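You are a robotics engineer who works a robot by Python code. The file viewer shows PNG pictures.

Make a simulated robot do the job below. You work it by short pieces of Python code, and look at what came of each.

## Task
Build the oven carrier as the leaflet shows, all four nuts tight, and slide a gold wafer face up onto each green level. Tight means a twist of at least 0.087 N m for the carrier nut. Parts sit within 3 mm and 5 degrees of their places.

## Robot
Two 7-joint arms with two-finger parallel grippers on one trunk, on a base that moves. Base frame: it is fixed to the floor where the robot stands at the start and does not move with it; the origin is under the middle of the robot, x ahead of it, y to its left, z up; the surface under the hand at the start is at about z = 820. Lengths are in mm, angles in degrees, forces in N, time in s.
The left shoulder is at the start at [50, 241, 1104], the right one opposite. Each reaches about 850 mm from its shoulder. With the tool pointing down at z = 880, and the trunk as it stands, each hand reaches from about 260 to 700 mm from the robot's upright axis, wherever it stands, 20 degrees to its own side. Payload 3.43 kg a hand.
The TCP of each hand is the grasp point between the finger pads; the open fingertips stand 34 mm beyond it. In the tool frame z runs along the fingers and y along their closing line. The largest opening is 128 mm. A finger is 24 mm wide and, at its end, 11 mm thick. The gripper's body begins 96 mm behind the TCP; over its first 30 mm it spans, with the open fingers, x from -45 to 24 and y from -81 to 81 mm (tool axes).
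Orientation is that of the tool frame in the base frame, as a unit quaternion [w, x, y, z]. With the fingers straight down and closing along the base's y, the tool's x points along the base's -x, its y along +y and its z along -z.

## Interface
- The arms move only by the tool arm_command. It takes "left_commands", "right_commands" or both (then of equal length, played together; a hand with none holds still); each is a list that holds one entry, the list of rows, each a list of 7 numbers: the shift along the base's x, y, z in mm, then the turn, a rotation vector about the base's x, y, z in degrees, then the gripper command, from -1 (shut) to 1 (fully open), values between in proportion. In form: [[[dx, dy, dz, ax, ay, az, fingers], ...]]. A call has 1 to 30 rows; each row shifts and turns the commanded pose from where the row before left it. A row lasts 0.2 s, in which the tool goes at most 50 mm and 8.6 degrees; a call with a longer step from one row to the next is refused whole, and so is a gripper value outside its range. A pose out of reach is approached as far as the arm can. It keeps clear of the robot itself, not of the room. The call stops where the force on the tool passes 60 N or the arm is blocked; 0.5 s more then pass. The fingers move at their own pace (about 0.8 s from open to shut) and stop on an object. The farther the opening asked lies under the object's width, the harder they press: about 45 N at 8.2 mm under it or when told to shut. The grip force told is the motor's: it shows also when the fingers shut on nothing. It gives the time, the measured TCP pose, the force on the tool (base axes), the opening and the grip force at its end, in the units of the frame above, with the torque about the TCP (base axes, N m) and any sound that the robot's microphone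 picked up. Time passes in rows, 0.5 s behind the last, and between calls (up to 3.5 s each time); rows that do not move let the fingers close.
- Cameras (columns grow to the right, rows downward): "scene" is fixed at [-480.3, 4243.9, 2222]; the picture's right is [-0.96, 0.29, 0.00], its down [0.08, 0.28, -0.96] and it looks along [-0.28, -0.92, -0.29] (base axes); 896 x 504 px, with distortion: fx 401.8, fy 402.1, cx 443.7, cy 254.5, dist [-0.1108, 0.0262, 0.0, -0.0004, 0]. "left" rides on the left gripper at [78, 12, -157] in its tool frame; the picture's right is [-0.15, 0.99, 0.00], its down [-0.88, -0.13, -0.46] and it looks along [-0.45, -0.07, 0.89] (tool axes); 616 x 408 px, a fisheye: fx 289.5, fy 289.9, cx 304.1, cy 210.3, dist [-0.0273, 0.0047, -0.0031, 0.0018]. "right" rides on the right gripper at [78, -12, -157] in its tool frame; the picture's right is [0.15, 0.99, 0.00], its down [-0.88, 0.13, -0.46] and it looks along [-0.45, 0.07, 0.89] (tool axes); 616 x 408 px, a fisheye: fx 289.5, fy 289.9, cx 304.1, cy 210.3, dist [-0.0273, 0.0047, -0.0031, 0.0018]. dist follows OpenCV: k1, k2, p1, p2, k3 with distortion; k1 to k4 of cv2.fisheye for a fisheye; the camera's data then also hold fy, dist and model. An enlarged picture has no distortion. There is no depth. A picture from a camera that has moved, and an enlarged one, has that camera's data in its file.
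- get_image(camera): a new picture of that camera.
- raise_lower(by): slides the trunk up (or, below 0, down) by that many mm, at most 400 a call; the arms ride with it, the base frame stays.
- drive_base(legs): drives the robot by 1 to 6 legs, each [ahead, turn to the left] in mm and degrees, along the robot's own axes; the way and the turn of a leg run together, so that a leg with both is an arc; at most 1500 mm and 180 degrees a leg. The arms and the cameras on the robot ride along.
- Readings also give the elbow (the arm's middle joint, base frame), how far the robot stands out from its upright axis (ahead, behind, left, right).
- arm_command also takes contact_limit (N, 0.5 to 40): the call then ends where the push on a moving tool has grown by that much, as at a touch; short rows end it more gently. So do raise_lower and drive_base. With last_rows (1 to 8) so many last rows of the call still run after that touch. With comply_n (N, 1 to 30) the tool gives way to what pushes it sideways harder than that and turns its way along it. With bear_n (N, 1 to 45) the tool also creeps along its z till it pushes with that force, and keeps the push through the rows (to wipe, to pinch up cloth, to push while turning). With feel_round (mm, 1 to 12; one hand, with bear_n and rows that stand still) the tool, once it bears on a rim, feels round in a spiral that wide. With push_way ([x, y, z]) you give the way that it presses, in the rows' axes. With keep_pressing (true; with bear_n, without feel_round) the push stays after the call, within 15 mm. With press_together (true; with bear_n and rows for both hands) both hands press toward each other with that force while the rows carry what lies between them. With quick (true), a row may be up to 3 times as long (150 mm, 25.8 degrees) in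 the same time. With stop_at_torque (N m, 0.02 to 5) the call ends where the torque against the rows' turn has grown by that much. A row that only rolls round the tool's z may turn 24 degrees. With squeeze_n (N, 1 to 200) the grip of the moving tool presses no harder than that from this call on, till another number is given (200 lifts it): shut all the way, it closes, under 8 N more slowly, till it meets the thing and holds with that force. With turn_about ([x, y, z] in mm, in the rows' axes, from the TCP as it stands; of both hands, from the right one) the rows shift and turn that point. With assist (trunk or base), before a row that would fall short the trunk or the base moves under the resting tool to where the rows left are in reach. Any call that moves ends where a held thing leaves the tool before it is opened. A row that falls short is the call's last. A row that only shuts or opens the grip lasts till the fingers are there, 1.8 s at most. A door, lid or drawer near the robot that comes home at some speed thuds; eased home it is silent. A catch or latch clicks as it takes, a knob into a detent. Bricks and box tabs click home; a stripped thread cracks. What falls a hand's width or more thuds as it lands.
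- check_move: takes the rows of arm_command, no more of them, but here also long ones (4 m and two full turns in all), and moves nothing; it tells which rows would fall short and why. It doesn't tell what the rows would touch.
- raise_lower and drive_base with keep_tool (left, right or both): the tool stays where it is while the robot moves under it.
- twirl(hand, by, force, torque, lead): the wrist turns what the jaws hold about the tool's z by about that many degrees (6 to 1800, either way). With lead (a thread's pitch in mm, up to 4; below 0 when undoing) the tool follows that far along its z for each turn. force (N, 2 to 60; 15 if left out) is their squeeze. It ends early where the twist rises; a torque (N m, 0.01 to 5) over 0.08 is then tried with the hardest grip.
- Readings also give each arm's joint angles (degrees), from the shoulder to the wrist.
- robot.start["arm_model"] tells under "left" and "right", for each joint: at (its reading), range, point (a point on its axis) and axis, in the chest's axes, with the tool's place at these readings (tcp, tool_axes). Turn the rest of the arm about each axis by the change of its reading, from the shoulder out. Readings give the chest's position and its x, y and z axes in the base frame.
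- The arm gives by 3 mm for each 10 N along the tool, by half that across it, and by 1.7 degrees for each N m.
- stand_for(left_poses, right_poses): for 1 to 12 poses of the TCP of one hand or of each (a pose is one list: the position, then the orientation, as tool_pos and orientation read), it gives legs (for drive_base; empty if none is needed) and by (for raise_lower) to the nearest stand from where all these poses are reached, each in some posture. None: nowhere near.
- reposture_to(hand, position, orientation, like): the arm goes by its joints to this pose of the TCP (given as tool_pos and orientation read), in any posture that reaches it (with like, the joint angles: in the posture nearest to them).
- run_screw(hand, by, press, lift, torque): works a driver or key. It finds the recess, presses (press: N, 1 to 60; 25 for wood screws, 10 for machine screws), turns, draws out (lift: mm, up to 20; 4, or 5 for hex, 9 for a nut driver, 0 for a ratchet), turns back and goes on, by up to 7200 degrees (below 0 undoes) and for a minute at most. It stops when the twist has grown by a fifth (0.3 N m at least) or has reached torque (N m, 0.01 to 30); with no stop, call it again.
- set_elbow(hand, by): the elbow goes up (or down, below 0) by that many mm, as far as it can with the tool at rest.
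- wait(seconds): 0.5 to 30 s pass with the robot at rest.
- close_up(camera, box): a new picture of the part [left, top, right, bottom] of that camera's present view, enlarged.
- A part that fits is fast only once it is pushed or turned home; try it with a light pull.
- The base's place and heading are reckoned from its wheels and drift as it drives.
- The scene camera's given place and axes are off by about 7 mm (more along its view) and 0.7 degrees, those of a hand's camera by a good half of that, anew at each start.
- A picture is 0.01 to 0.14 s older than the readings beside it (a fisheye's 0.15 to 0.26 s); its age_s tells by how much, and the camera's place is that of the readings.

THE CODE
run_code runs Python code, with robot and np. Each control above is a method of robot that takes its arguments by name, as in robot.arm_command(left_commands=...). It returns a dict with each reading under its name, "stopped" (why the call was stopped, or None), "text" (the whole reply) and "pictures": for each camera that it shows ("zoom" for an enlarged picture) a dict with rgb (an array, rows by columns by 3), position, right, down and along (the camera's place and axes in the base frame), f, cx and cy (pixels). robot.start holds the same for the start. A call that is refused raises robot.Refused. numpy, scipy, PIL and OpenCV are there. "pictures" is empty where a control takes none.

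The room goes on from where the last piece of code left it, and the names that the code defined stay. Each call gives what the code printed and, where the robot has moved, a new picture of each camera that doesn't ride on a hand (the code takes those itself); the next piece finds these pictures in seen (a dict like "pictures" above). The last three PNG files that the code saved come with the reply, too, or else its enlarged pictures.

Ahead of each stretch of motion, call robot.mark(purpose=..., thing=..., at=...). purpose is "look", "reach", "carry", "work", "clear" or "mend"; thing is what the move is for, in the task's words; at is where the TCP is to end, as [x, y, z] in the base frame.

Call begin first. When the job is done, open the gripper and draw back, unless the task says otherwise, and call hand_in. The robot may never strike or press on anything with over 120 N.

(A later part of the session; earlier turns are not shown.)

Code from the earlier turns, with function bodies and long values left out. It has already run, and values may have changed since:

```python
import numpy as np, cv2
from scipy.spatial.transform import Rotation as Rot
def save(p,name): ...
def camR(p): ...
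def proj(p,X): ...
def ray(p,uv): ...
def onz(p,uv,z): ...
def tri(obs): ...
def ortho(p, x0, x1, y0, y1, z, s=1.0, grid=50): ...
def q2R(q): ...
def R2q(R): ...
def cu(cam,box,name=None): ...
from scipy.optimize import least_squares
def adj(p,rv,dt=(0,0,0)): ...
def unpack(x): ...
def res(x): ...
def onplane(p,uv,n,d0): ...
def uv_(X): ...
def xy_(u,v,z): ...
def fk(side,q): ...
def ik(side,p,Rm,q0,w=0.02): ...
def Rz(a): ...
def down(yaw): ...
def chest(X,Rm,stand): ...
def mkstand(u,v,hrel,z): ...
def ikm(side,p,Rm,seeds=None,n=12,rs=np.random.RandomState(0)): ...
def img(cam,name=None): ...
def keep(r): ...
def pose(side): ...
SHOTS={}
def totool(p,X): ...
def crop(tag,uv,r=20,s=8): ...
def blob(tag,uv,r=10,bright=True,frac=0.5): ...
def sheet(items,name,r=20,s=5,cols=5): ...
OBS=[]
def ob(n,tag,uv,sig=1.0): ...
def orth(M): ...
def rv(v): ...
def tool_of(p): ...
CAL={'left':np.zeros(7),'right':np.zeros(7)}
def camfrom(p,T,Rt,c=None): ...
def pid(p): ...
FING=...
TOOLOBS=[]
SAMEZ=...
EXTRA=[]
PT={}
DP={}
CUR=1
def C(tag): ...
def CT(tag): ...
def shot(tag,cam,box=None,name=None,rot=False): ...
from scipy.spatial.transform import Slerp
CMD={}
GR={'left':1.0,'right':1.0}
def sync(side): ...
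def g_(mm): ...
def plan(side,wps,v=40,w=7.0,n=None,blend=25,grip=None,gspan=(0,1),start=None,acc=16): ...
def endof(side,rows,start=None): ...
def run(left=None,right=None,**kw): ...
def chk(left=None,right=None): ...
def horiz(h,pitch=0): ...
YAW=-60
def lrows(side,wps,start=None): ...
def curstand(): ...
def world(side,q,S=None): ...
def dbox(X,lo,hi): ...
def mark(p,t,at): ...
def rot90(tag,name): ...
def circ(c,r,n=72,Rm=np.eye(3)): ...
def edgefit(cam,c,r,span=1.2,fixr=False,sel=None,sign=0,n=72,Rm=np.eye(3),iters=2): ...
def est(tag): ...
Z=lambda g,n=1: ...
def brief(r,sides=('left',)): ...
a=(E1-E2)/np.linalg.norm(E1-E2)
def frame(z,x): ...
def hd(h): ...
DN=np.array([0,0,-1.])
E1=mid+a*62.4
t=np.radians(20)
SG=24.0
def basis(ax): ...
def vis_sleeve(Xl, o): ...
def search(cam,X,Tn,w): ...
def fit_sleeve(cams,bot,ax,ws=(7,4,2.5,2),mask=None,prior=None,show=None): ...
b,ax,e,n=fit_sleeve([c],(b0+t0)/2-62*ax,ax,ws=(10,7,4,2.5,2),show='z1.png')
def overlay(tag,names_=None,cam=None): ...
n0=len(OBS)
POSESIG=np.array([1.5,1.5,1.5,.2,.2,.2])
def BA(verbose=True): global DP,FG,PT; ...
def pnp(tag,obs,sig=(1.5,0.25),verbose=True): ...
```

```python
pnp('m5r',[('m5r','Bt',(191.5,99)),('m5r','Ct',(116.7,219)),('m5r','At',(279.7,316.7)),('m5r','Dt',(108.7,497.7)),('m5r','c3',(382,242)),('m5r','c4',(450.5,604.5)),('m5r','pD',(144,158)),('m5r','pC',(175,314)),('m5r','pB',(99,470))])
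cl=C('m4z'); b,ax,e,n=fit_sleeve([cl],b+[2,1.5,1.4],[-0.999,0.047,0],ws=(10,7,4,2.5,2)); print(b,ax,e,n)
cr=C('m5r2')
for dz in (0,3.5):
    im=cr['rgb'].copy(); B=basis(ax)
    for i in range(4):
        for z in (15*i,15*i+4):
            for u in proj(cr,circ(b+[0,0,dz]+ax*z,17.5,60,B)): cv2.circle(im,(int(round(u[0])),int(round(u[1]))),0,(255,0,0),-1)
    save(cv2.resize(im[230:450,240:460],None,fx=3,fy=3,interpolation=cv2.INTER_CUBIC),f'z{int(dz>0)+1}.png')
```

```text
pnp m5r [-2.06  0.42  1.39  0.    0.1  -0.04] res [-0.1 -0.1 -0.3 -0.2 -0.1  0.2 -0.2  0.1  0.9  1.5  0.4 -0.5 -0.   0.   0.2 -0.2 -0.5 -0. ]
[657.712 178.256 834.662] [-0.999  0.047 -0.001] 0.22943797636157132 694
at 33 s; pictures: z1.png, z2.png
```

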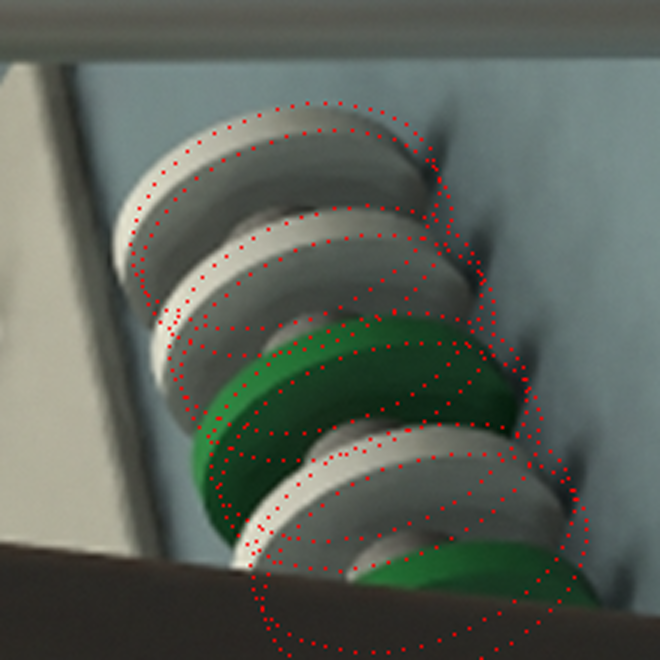

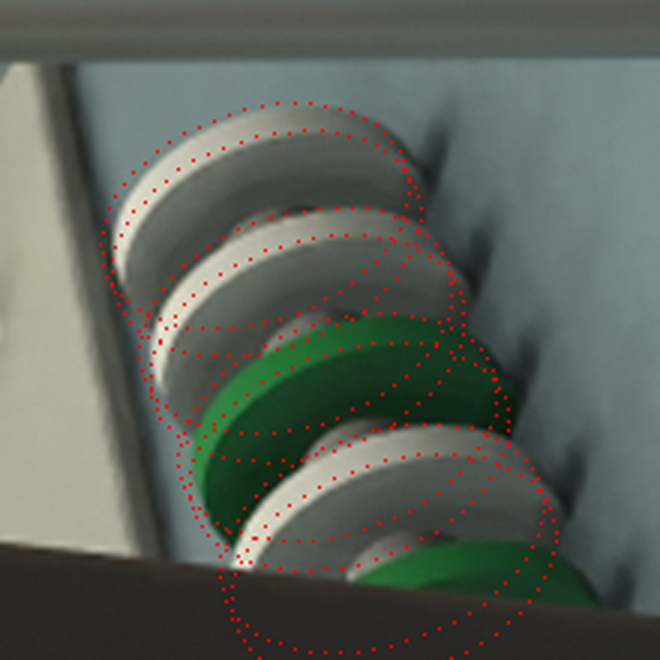

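```python
def tocmd(side,tag,X,Rm):
    """command that brings the tool to the pose X,Rm of the model's frame, judged from the view tag taken at the present command"""
    Te,Re=est(tag); p,Rc=CMD[side]; return p+(np.array(X)-Te), Rc@Re.T@Rm
ax2=ax*[1,1,0]; ax2/=np.linalg.norm(ax2); b2=b.copy(); b2[2]=836.8
Rp=frame(-np.sin(t)*ax2+np.cos(t)*DN,-DN); Tp=b2+ax2*84.5-Rp[:,2]*SG
X,Rm=tocmd('left','m4z',Tp,Rp); print(X,Tp)
rows=plan('left',[(X,Rm)],v=20,acc=7); print(len(rows))
r=run(left=rows+Z(GR['left'],1))
shot('m6z','left',[205,10,405,260],'z1.png')
def sleeve_tool(tag,b0,ax0,**k):
    return fit_sleeve([CT(tag)],b0,ax0,**k)
axt=Rp.T@ax2; bt=Rp.T@(b2-Tp); print(bt,axt)
bt1,axt1,e,n=sleeve_tool('m6z',bt,axt,ws=(10,7,4,2.5,2),show='z2.png'); print(bt1,axt1,bt1+84.5*axt1,e,n)
```

```text
[562.801 180.292 857.593] [565.106 182.604 859.353]
6
left t 34.3 pos [562.3 180.8 857.4] err [-0.5  0.5 -0.2] [-0.08 -0.07  0.11] F [0.1, 0.5, 0.3] M [0.0, 0.0, 0.01] open 56.4 gf 0.1 q [82.4, 37.4, -112.8, 137.0, 54.3, -92.9, -33.8]
[79.404 -0.    52.901] [-0.94  -0.    -0.342]
[80.879 -1.771 56.232] [-0.941  0.015 -0.338] [ 1.351 -0.487 27.703] 0.2277368598658917 711
at 34 s; pictures: scene, z1.png, z2.png
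```

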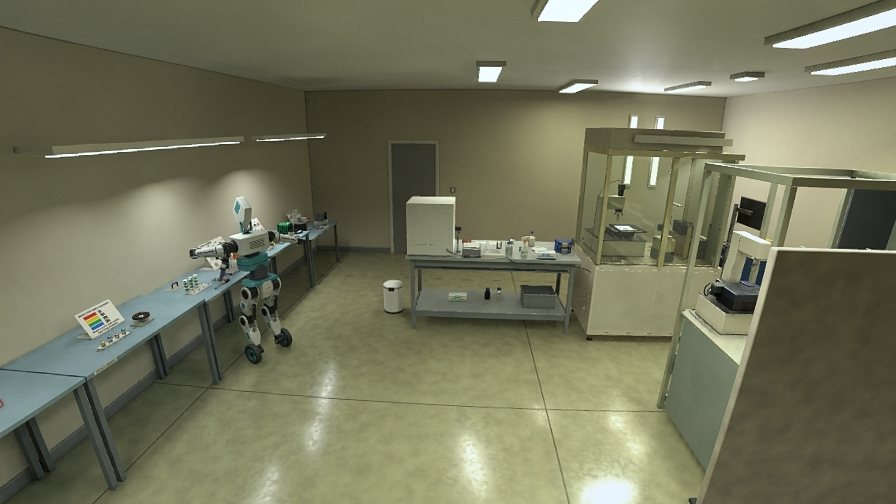

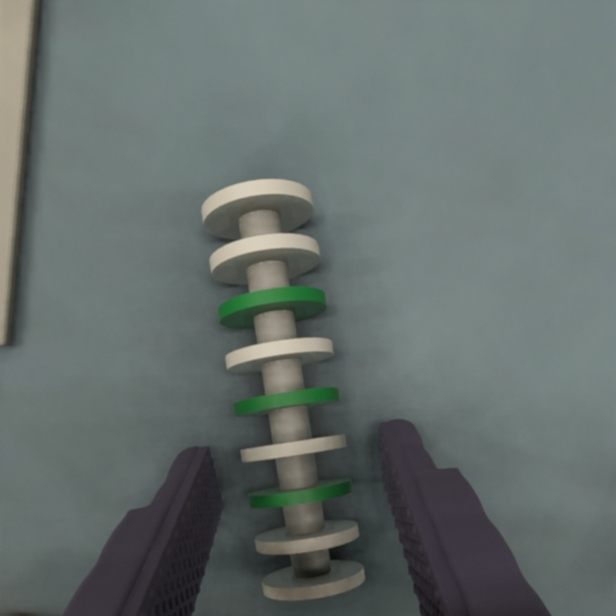

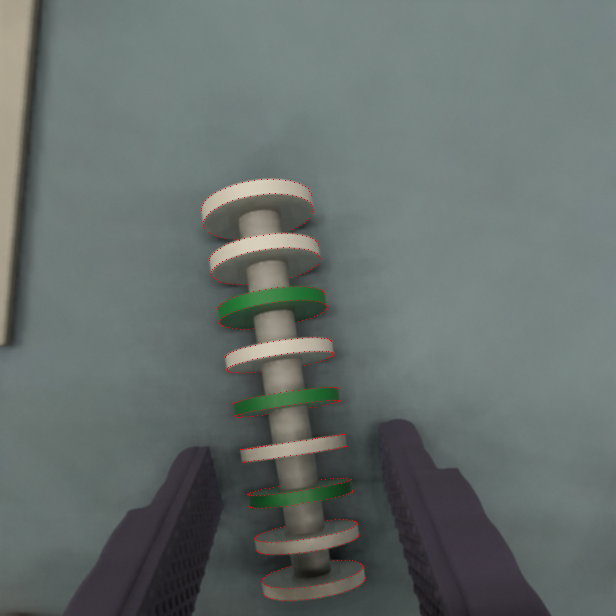

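```python
p0,R0=CMD['left']; d=R0@np.array([0.5,-0.5,2.0])
r=run(left=[[*map(float,d),0,0,0,g_(44)],[0,0,0,0,0,0,g_(44)],[0,0,0,0,0,0,-1]]+Z(-1,2))
shot('m7z','left',[205,10,405,260],'z1.png')
bt1,axt1,e,n=sleeve_tool('m7z',bt1-[0.5,-1,2],axt1,ws=(10,7,4,2.5,2)); print(bt1,axt1,bt1+84.5*axt1,e,n)
```

```text
left t 35.8 pos [564.1 182.5 856.9] err [0.1 1.8 1. ] [-0.08 -0.07  0.11] F [-0.17, -0.06, 0.17] M [-0.02, 0.0, 0.01] open 32.0 gf 45.0 q [82.3, 37.7, -113.0, 136.9, 53.9, -92.7, -34.0]
[80.052 -1.335 50.673] [-0.94   0.013 -0.34 ] [ 0.6   -0.222 21.926] 0.2195910054334244 682
at 36 s; pictures: scene, z1.png
```

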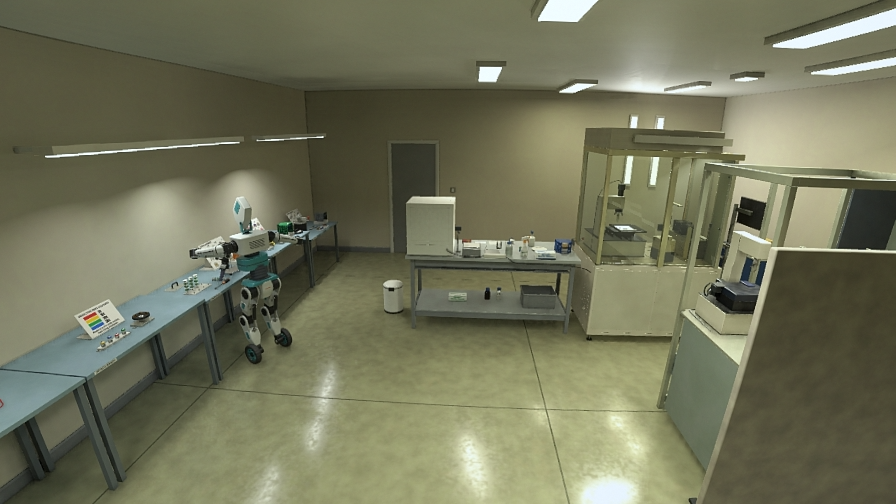

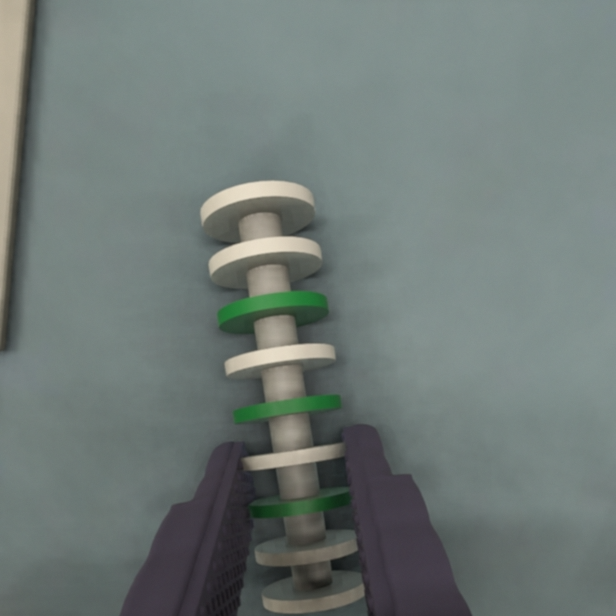

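```python
def boxpts(x,y,z,st=8):
    g=[np.linspace(a_,b_,max(2,int(abs(b_-a_)/st)+1)) for a_,b_ in (x,y,z)]; P=np.stack(np.meshgrid(*g,indexing='ij'),-1).reshape(-1,3)
    m=np.zeros(len(P),bool)
    for k,(a_,b_) in enumerate((x,y,z)): m|=np.isclose(P[:,k],a_)|np.isclose(P[:,k],b_)
    return P[m]
def hand_pts(side,op):
    sy=12 if side=='left' else -12; h=op/2
    return np.vstack([boxpts((-12,12),(s_*h,s_*(h+12)),(-8,34),6) for s_ in(-1,1)]+[boxpts((-12,12),(s_*h,s_*(h+20)),(-96,-8)) for s_ in(-1,1)]+[boxpts((-45,24),(-81,81),(-160,-96),12),boxpts((30,105),(sy-25,sy+25),(-195,-145),12),boxpts((-45,45),(-45,45),(-280,-160),15)])
POSTS={k:(PT[k+'t'][:2],3,978) for k in 'ABCD'}; POSTS.update({k:(PT[k][:2],17.5,950) for k in('s2','s3','s4')})
def clear(side,rows,op,held=None,skip=(),start=None):
    p,Rm=start or CMD[side]; H=hand_pts(side,op); out={}
    for i,r_ in enumerate(rows):
        for f_ in (0.5,0.5):
            p=p+np.array(r_[:3])*f_; Rm=rv(np.array(r_[3:6])*f_)@Rm
            for nm_,Pp in (('hand',H),('held',held)):
                if Pp is None: continue
                W=p+Pp@Rm.T; ds={'table':W[:,2].min()-820}
                for k,(xy,rr,zt_) in POSTS.items():
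                    if k not in skip: ds[k]=np.hypot(np.maximum(0,np.linalg.norm(W[:,:2]-xy,axis=1)-rr),np.maximum(0,W[:,2]-zt_)).min()
                for k,d_ in ds.items():
                    if d_<out.get((nm_,k),(1e9,))[0]: out[(nm_,k)]=(round(float(d_)),i)
    print({k:v for k,v in out.items() if v[0]<45})
def sleeve_pts(b_,ax_): return np.vstack([circ(b_+ax_*z,17.5,12,basis(ax_)) for z in (0,30,60,90,124)])
def upright(b_,ax_,Rguess):
    v=Rguess@ax_; k=np.cross(v,[0,0,1.]); return Rot.from_rotvec(k/np.linalg.norm(k)*np.arcsin(np.linalg.norm(k))).as_matrix()@Rguess
Rq=frame(np.sin(t)*DN+np.cos(t)*hd(-108),DN); Tq=PT['Ct']+[0,0,10]-Rq@bt1
p0,R0=CMD['left']; sl=Slerp([0,1],Rot.from_matrix([R0,Rq]))
rows=plan('left',[(p0+[5,0,60],R0),(np.array([612,140,1050.]),sl(0.5).as_matrix()),(Tq+[8,25,22],sl(0.93).as_matrix()),(Tq,Rq)],v=32,w=6.5,acc=8,blend=40); print(len(rows),Tq)
clear('left',rows,35,sleeve_pts(bt1,axt1)); chk(left=rows)
```

```text
23 [ 583.451  -34.395 1080.027]
{('hand', 'table'): (2, 0), ('held', 'table'): (0, 0), ('held', 'C'): (15, 21)}
every row is in reach
at 36 s; pictures: scene
```

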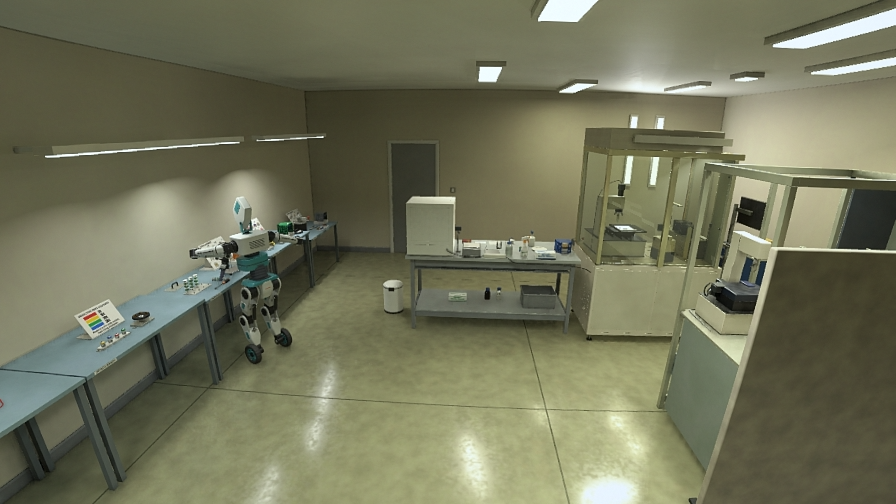

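```python
mark('mend','spacer column 1 (carry to its rod)',Tq)
r=run(left=rows+Z(-1,2))
shot('p1','left',None,'l.png'); shot('p1l','left',[200,0,400,250],'z1.png'); shot('p1r','right',[255,175,375,295],'z2.png')
```

```text
left t 40.9 pos [ 583.   -32.7 1079.8] err [-0.5  1.7 -0.2] [ 0.2   0.12 -0.09] F [-0.24, -0.5, -0.88] M [0.03, -0.03, -0.01] open 32.0 gf 44.8 q [81.6, 59.8, -88.6, 122.0, 86.9, -17.4, -3.6]
at 41 s; pictures: scene, l.png, z1.png, z2.png
```

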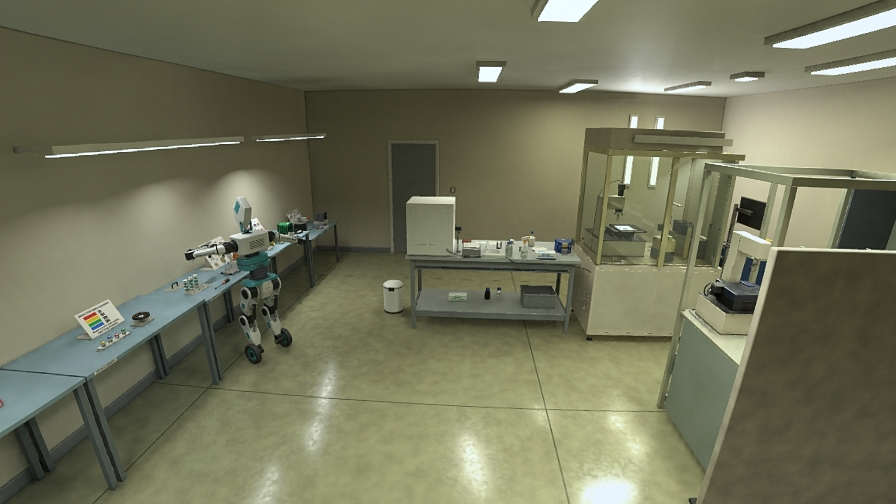

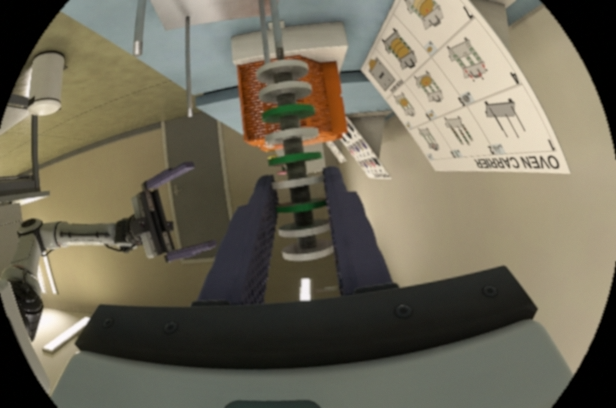

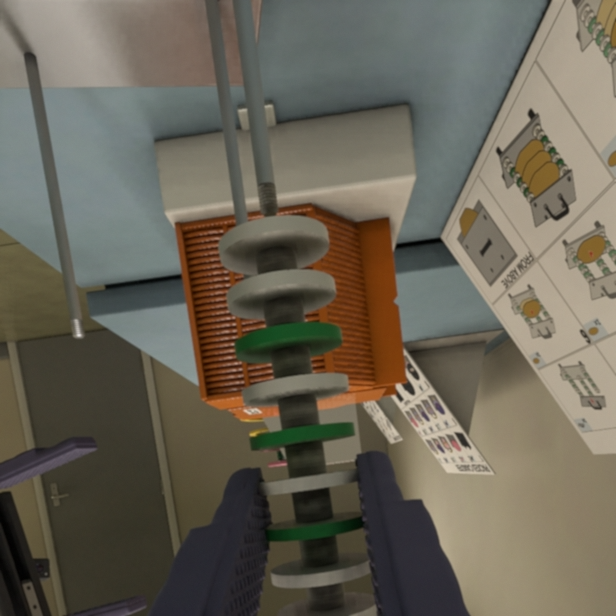

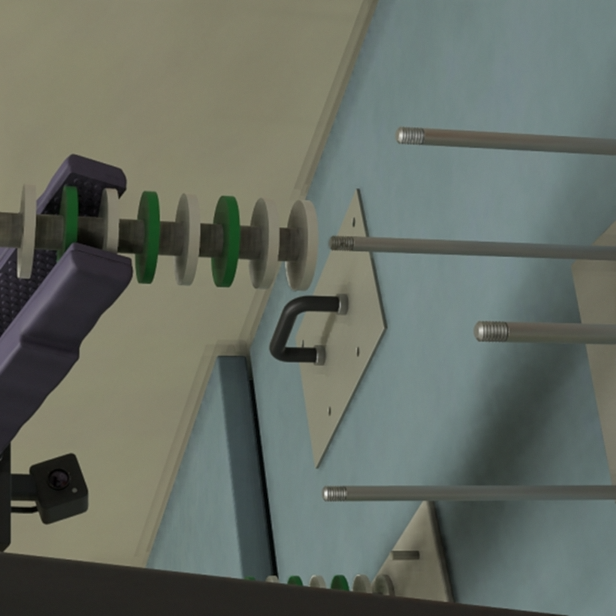

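```python
RODR=2.95
def fit_rods(tags,rods='ABCD',zr=(860,968),ws=(12,6,3,2),pts=(),sig=(2.0,0.4),show=None,skip=None):
    p=SHOTS[tags[0]]; T,Rt=tool_of(p); d=DP.get(pid(p),np.zeros(6)).copy()
    cam=lambda t,d:camfrom(SHOTS[t],T+d[:3],rv(d[3:])@Rt)
    for w in ws:
        D=[]
        for t_ in tags:
            c=cam(t_,d)
            for k in rods:
                z0,z1=zr[k] if isinstance(zr,dict) else zr
                zz=np.arange(z0,z1,2.0); ax_=np.c_[np.tile(PT[k+'t'][:2],(len(zz),1)),zz]
                v=ax_-c['position']; s_=np.c_[-v[:,1],v[:,0],0*zz]; s_/=np.linalg.norm(s_,axis=1)[:,None]
                X=np.vstack([ax_+RODR*s_,ax_-RODR*s_]); q,nn,ok,gm=search(c,X,np.tile([0,0,1.],(len(X),1)),w)
                n_=len(zz); both=ok[:n_]&ok[n_:]; ok=np.r_[both,both]
                D.append((t_,X[ok],q[ok],nn[ok]))
        def f(x):
            cs={t_:cam(t_,x) for t_ in set(tags)|{a_[0] for a_ in pts}}
            r_=[((proj(cs[t_],X)-q)*nn).sum(1)/1.5 for t_,X,q,nn in D if len(X)]
            r_+=[(proj(cs[t_],PT[n])-uv)/0.5 for t_,n,uv in pts]
            return np.concatenate(r_+[x[:3]/sig[0],x[3:]/sig[1]])
        s=least_squares(f,d,loss='cauchy',f_scale=max(1,w/3)); d=s.x
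    DP[pid(p)]=d; print('rods',tags,d.round(2),'med',np.median(np.abs(s.fun)).round(2),len(s.fun),'pts',(s.fun[-6-2*len(pts):-6]*0.5).round(1))
    if show:
        ims=[]
        for t_ in tags:
            c=cam(t_,d); im=overlay(t_,[k+e for k in 'ABCD' for e in 'tf']+['c1','c2','c3','c4'],c)
            for t2,X,q,nn in D:
                if t2==t_:
                    for u in proj(c,X): cv2.circle(im,(int(round(u[0])),int(round(u[1]))),0,(255,255,0),-1)
            ims.append(im)
        save(np.hstack(ims),show)
shot('p1l2','left',[225,0,335,130]); shot('p1l3','left',[110,0,230,130]); shot('p1r2','right',[280,190,360,270])
fit_rods(['p1r','p1r2'],pts=[('p1r','Bt',(400,135)),('p1r','Ct',(332,243)),('p1r','At',(478,330.5)),('p1r','Dt',(325,493.5))],show='z1.png')
save(np.hstack([overlay('p1l2'),overlay('p1l3')]),'z2.png')
```

```text
rods ['p1r', 'p1r2'] [-1.43  1.24  0.41 -0.04  0.05 -0.04] med 0.16 418 pts [-0.6 -0.   0.3 -0.3  0.1  0.2 -0.1 -0.3]
p1r At [478.1 330.7]; p1r Bt [399.4 135. ]; p1r Ct [332.3 242.7]; p1r Dt [324.9 493.2]; p1r c3 [571.9 265.2]; 
p1r2 At [534.6 389.2]; p1r2 Bt [413.6  88.1]; p1r2 Ct [310.4 253.8]; 
p1l2 At [  3.6 544. ]; p1l2 Bt [299.3 477.7]; p1l2 Ct [330.7 330.8]; p1l2 c2 [298.1 116.1]; 
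p1l3 Af [416.3 213. ]; p1l3 At [479.  567.1]; p1l3 Dt [256.8 323.8]; p1l3 c1 [346.9 254.2];
at 41 s; pictures: z1.png, z2.png
```

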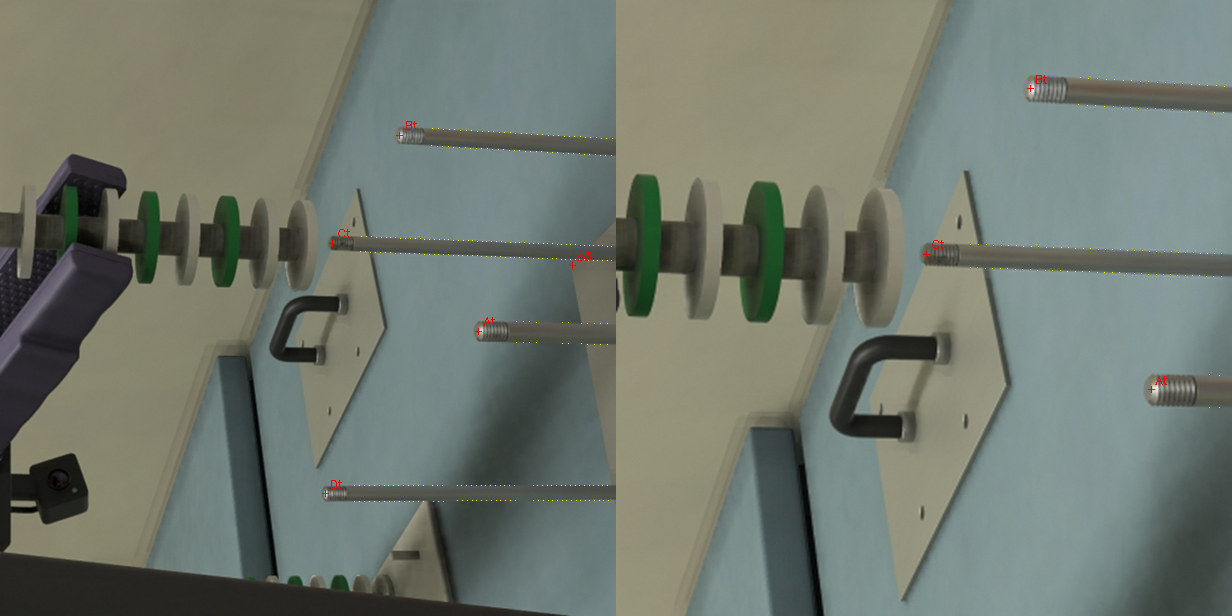

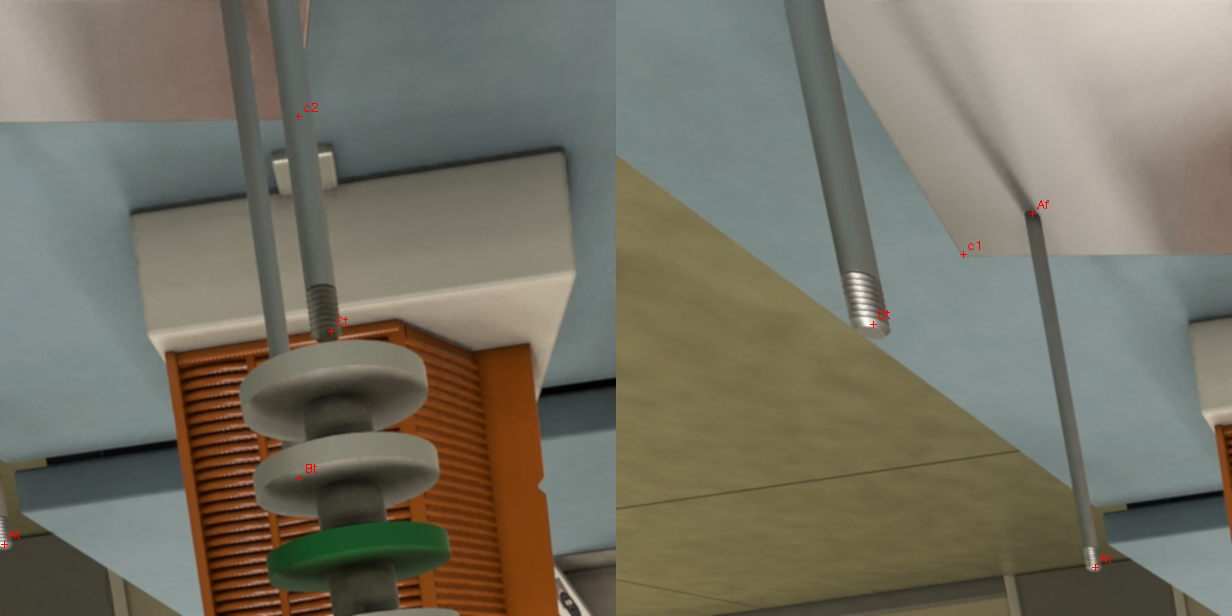

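```python
fit_rods(['p1l2','p1l3'],pts=[('p1l3','Dt',(255,329)),('p1l3','At',(476.5,568)),('p1l3','Af',(417,214)),('p1l3','c1',(346.5,255))],ws=(6,4,3,2),show='z1.png')
Te,Re=est('p1l'); 
btl,axl,e,n=sleeve_tool('p1l',bt1,axt1,ws=(7,4,2.5,2)); print('in hand',btl,axl,btl+84.5*axl,e,n)
print('left only',Te+Re@btl-PT['Ct'],Re@axl)
bw,aw,e,n=fit_sleeve([C('p1l'),C('p1l2'),C('p1r'),C('p1r2')],Te+Re@btl,Re@axl,ws=(8,5,3,2),show='z2.png'); print('both',bw-PT['Ct'],aw,e,n, 'in hand',Re.T@(bw-Te),Re.T@aw)
```

```text
rods ['p1l2', 'p1l3'] [ 1.44  0.31 -0.47 -0.04  0.17 -0.07] med 0.17 286 pts [-0.3  0.1  1.3 -0.2 -1.2  0.2  0.1 -0.1]
p1l2 At [  2.  544.9]; p1l2 Bt [296.6 479.8]; p1l2 Ct [326.3 335.5]; p1l2 c2 [297.1 117.6]; 
p1l3 Af [415.8 214.2]; p1l3 At [477.8 567.8]; p1l3 Dt [254.7 329.1]; p1l3 c1 [346.6 254.9]; 
in hand [80.135 -1.232 50.678] [-0.94   0.012 -0.34 ] [ 0.665 -0.224 21.978] 0.21709634161457475 608
left only [0.849 2.193 9.611] [ 0.015 -0.008  1.   ]
both [1.01  2.461 9.836] [ 0.02  -0.005  1.   ] 0.2336780632470598 1790 in hand [80.029 -1.164 50.314] [-0.939  0.016 -0.344]
at 41 s; pictures: z1.png
```

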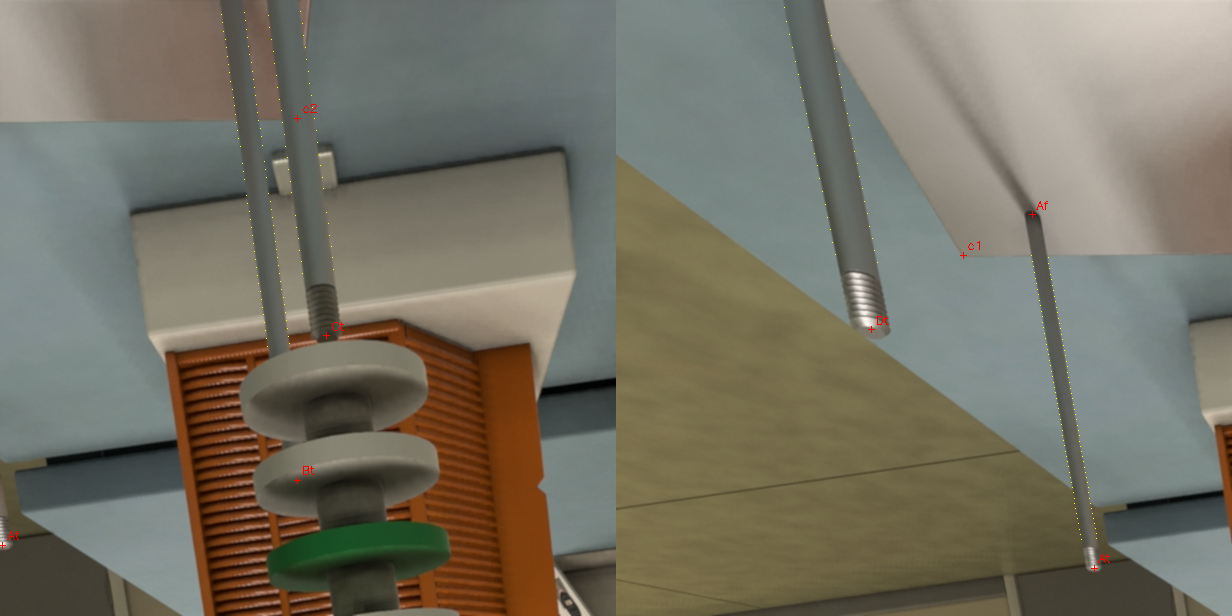

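```python
def align(side,tag,bw,aw,target,gain=1.0):
    Te,Re=est(tag); p,Rc=CMD[side]; k=np.cross(aw,[0,0,1.]); M=Rot.from_rotvec(k*gain).as_matrix()
    Tn=np.array(target)+M@(Te-bw); return p+(Tn-Te), M@Rc
X,Rm=align('left','p1l',bw,aw,PT['Ct']+[0,0,2.5])
mark('mend','spacer column 1 (set on its rod)',X-[0,0,135])
r=run(left=plan('left',[(X,Rm)],n=3)+Z(-1,2))
def rtips(tag,c0):
    # rod tips by template from a reference view of the same box
    out=[]
    for n,uv in c0[1].items():
        A_=SHOTS[c0[0]]['rgb']; B_=SHOTS[tag]['rgb']; u,v=int(round(uv[0])),int(round(uv[1]))
        tp=A_[v-12:v+13,u-8:u+26]; win=B_[max(v-32,0):v+33,u-28:u+46]
        m=cv2.matchTemplate(win,tp,cv2.TM_CCOEFF_NORMED); m=cv2.resize(m,None,fx=8,fy=8,interpolation=cv2.INTER_CUBIC); j,i=np.unravel_index(m.argmax(),m.shape)
        if m.max()>0.9: out.append((tag,n,(uv[0]+(i+.5)/8-.5-20,uv[1]+(j+.5)/8-.5-20)))
    return out
RREF=('p1r',dict(Bt=(400,135),Ct=(332,243),At=(478,330.5),Dt=(325,493.5)))
def rightview(tag,rods='ABCD',show=None):
    shot(tag,'right',[255,175,375,295]); p=SHOTS[tag]
    Tr,Rr=est('p1r'); T,Rt=tool_of(p); DP[pid(p)]=np.r_[Tr-T,np.degrees(Rot.from_matrix(Rr@Rt.T).as_rotvec())]
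    fit_rods([tag],rods=rods,pts=rtips(tag,RREF),ws=(6,3,2),show=show)
rightview('p2r')
shot('p2l','left',[200,0,400,250]); shot('p2l2','left',[225,0,335,130],'z1.png'); shot('p2l3','left',[110,0,230,130])
DP[pid(SHOTS['p2l'])]=DP[pid(SHOTS['p1l'])].copy()
fit_rods(['p2l2','p2l3'],ws=(10,6,4,3,2))
Te,Re=est('p2l')
bw,aw,e,n=fit_sleeve([C('p2l'),C('p2l2'),C('p2r')],PT['Ct']+[0,0,2.5],[0,0,1.],ws=(10,8,5,3,2),show='z2.png'); print('both',bw-PT['Ct'],aw,e,n, 'in hand',Re.T@(bw-Te),Re.T@aw)
```

```text
left t 42.0 pos [ 581.1  -34.7 1072.3] err [ 0.5  1.7 -0.4] [ 0.34  0.26 -0.15] F [-0.16, 0.15, -0.76] M [0.03, -0.02, -0.01] open 32.0 gf 44.7 q [81.1, 59.1, -90.0, 122.0, 81.7, -16.1, -0.5]
rods ['p2r'] [-1.43  1.22  0.19 -0.07 -0.05 -0.03] med 0.16 316 pts [-0.3 -0.   0.1  0.2  0.1 -0.3]
rods ['p2l2', 'p2l3'] [ 1.19  0.16  0.   -0.04  0.1  -0.11] med 0.18 288 pts []
both [ 0.12  -0.078  2.895] [-0.003 -0.005  1.   ] 0.1995100907674611 1461 in hand [80.135 -1.248 50.663] [-0.94   0.012 -0.34 ]
at 42 s; pictures: scene, z1.png, z2.png
```

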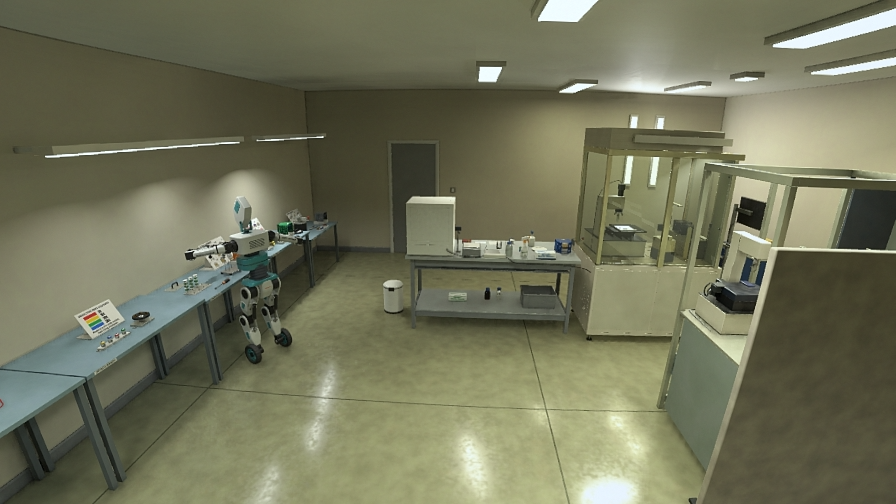

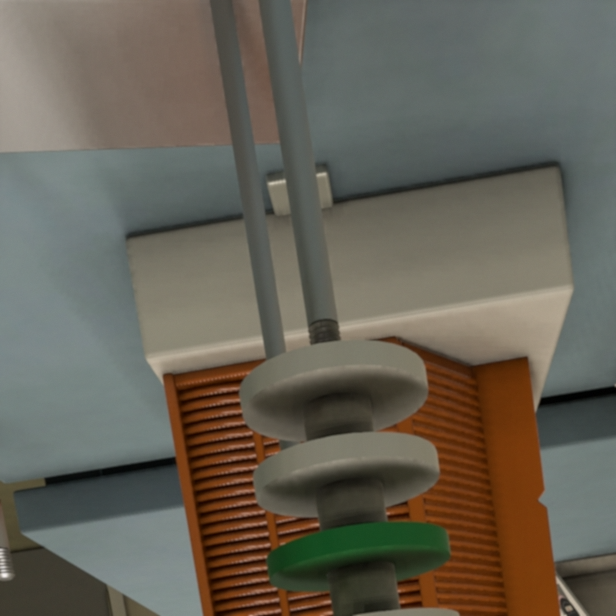

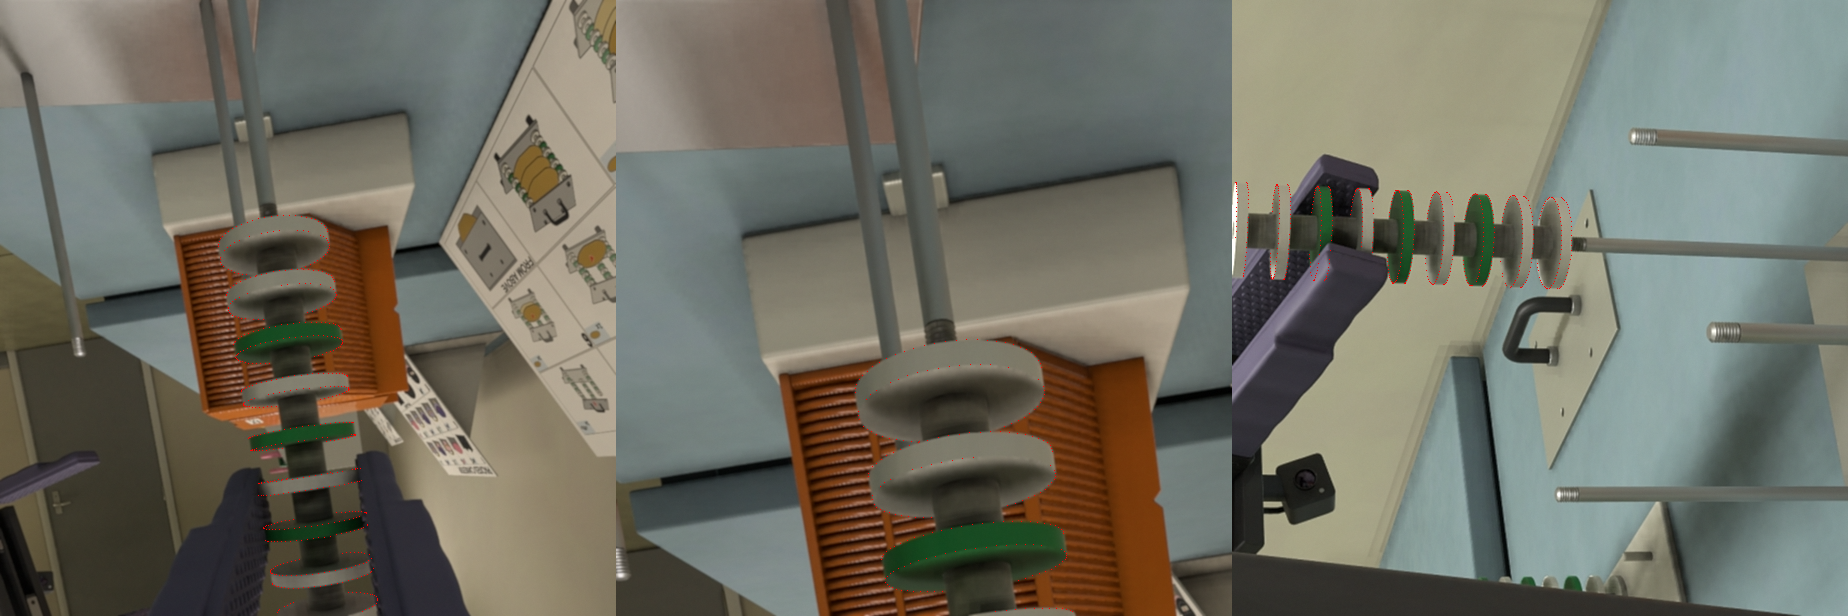

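```python
X,Rm=align('left','p2l',bw,aw,PT['Ct']+[0,0,0.5])
rows=plan('left',[(X,Rm)],n=1); st=endof('left',rows)
rows+=[[0,0,-5.0,0,0,0,-1] for i in range(26)]+[[0,0,-2.0,0,0,0,-1],[0,0,-1.2,0,0,0,-1]]
clear('left',rows,35)
r=run(left=rows,contact_limit=4)
rightview('p3r',rods='ABD'); shot('p3r2','right',[315,175,420,280],'z1.png'); shot('p3l','left',[200,0,400,250],'z2.png')
```

```text
{('hand', 'C'): (14, 28), ('hand', 'D'): (33, 28)}
left t 48.0 pos [581.8 -35.3 938.8] err [1.1 0.5 1.8] [ 0.4   0.13 -0.16] F [0.4, 1.1, 1.7] M [0.01, -0.03, 0.02] open 32.0 gf 45.0 q [68.1, 53.9, -99.6, 111.7, 73.3, -0.2, -7.4]
rods ['p3r'] [-1.64  0.97 -0.03  0.04 -0.07 -0.03] med 0.16 198 pts [-0.  -0.2  0.   0.1]
at 48 s; pictures: scene, z1.png, z2.png
```

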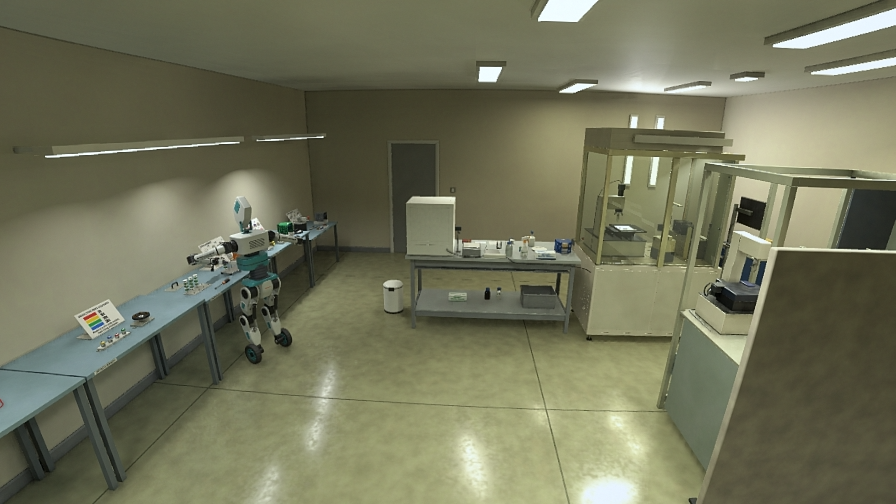

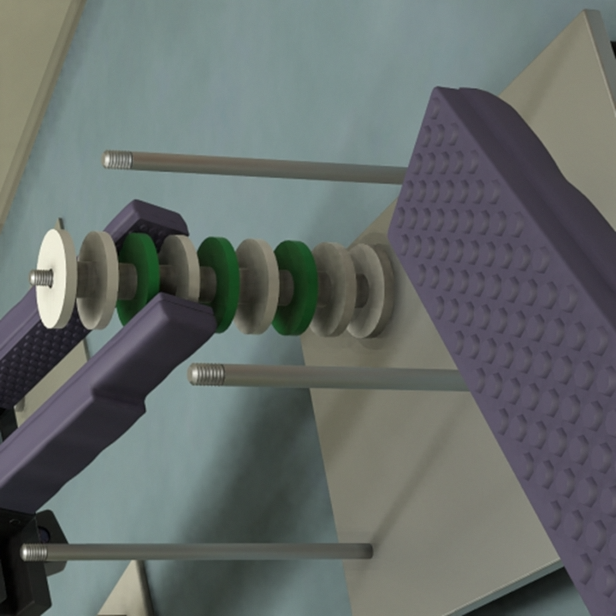

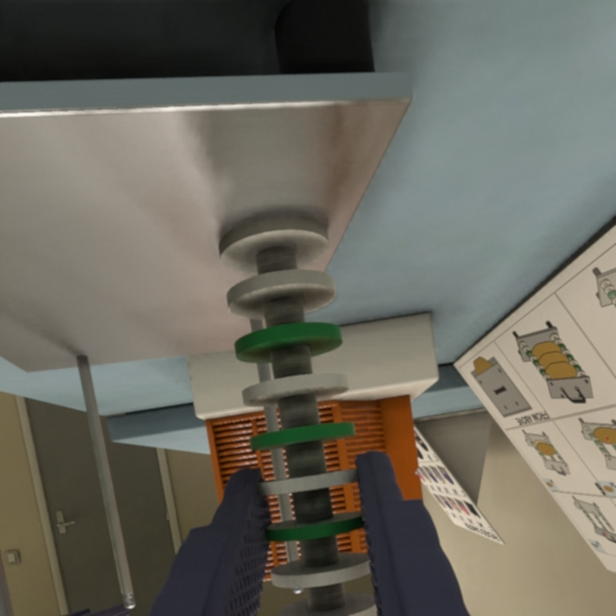

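```python
POSTS['C']=(PT['Ct'][:2],17.5,978)
p0,R0=CMD['left']; Rd=down(YAW); sl=Slerp([0,1],Rot.from_matrix([R0,Rd]))
SOFF=np.array([734.1,270.2,935.6])-PT['s1']   # command that stood over column 1
G=PT['s2']+SOFF+[-0.4,0.6,0]
back=p0-R0[:,2]*50+[0,0,8]
rowsA=[[0,0,0,0,0,0,g_(56)]]*2; GR['left']=g_(56)
rowsB=plan('left',[(back,R0),(np.array([690,190,1035.]),sl(0.6).as_matrix()),(G+[0,0,85],Rd),(G,Rd)],v=42,w=8,acc=12,blend=32); print(len(rowsB))
clear('left',rowsA+rowsB,56); chk(left=rowsA+rowsB)
```

```text
18
{('hand', 'C'): (10, 3), ('hand', 'D'): (22, 0), ('hand', 's2'): (10, 17), ('hand', 's3'): (15, 19)}
every row is in reach
at 48 s; pictures: scene
```

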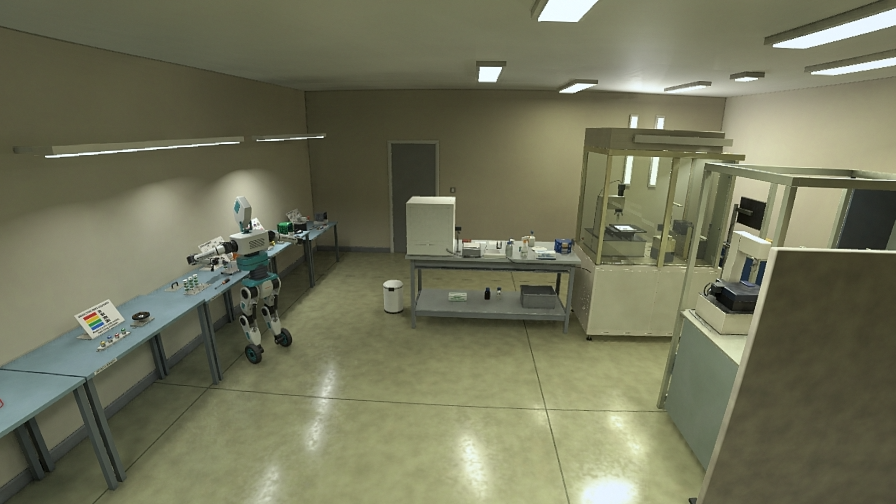

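```python
mark('clear','spacer column 1',back)
GR['left']=g_(56)
r=run(left=rowsA+plan('left',[(back,R0)],v=25,acc=12))
mark('reach','spacer column 2',G)
rowsB=plan('left',[(np.array([690,190,1035.]),sl(0.6).as_matrix()),(G+[0,0,85],Rd),(G,Rd)],v=42,w=8,acc=12,blend=32)
clear('left',rowsB,56)
r=run(left=rowsB+Z(g_(56),1))
def topfit(tag,z=-14):
    ct=CT(tag); c0,_,_,_=edgefit(ct,[0,0,z],17.5,4,fixr=True,iters=3); c1,r1,e,n=edgefit(ct,c0,17.5,1.0)
    o=ct['position']; c2=o+(c1-o)*17.5/r1; return c2,e
shot('g2','left',[235,130,375,270],'z1.png'); print(topfit('g2'))
```

```text
left t 50.2 pos [595.6  11.2 962.2] err [0.7 2.2 0.3] [ 0.23  0.2  -0.09] F [0.1, -1.0, -0.4] M [0.02, 0.0, 0.01] open 55.8 gf 0.1 q [88.5, 60.8, -121.7, 118.1, 66.3, 8.4, 4.6]
{('hand', 'C'): (25, 0), ('hand', 'D'): (25, 0), ('hand', 's2'): (10, 13), ('hand', 's3'): (15, 15)}
left t 53.8 pos [758.5 340.5 933.9] err [ 0.7  4.2 -1.7] [-0.08  0.31  0.25] F [-0.2, -0.8, 0.6] M [0.0, 0.0, 0.03] open 55.8 gf 0.1 q [122.2, 91.0, -128.0, 117.8, 87.1, -85.2, 12.0]
(array([ -1.461,  -2.002, -10.544]), 0.031930943527004985)
at 54 s; pictures: scene, z1.png
```

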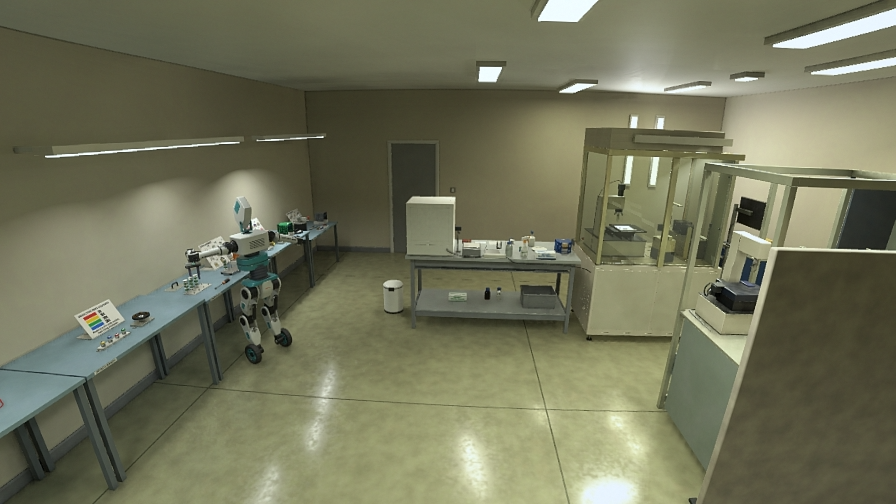

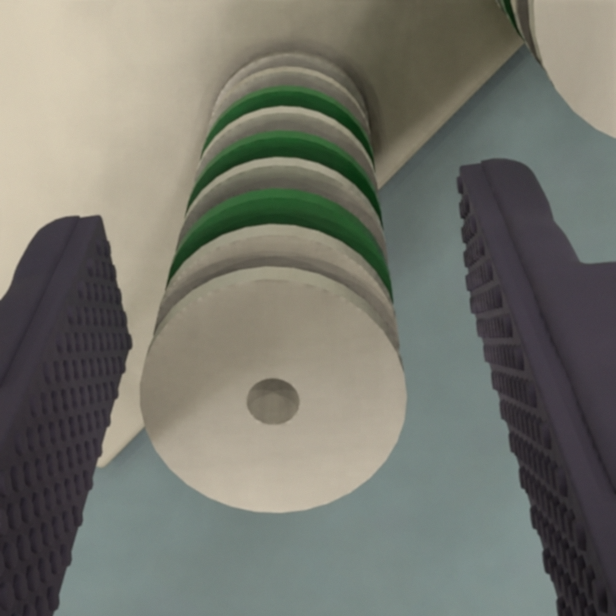

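```python
def fmask(cam,X,op=None):
    # drop points that a finger hides (tool frame cameras only)
    o=cam['position']; h=(cam.get('open',35))/2; ok=np.ones(len(X),bool)
    for s_ in np.linspace(0.0,1,60):
        Y=X+(o-X)*s_; ok&=~((np.abs(Y[:,0])<13)&(np.abs(Y[:,1])>h-0.5)&(np.abs(Y[:,1])<h+22)&(Y[:,2]<35))
    return ok
def heldfit(tag,top=(0,0,-14),ws=(7,4,2.5,2),show=None):
    b_,a_,e,n=fit_sleeve([CT(tag)],np.array(top)+[0,0,124],[0,0,-1.],ws=ws,mask=fmask,show=show); print('top',(b_+124*a_).round(2),'bottom',b_.round(2),'axis',a_.round(4),round(e,2),n); return b_,a_
b_,a_=heldfit('g2',topfit('g2')[0],show='z1.png')
p0,R0=CMD['left']; gp=b_+100*a_; d=R0@(gp-np.array([0,-0.2,10.5]))
print(d)
r=run(left=[[*map(float,d),0,0,0,g_(48)],[0,0,0,0,0,0,g_(42)],[0,0,0,0,0,0,-1]]+Z(-1,2))
shot('g2b','left',[235,130,375,270],'z2.png'); b_,a_=heldfit('g2b',(0,0,-13.5))
```

```text
top [ -1.44  -2.02 -10.5 ] bottom [ -1.84  -1.27 113.5 ] axis [ 0.003 -0.006 -1.   ] 0.22 480
[-0.697 -2.152 -3.003]
left t 55.3 pos [757.  336.5 932.2] err [-0.1  2.4 -0.4] [-0.04  0.16  0.41] F [0.17, 0.12, -0.12] M [0.02, 0.01, 0.0] open 34.6 gf 44.9 q [121.7, 90.3, -128.2, 117.8, 87.0, -84.4, 12.6]
top [ -0.44  -0.32 -12.19] bottom [ -0.69   0.26 111.81] axis [ 0.002 -0.005 -1.   ] 0.17 326
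at 55 s; pictures: scene, z1.png, z2.png
```

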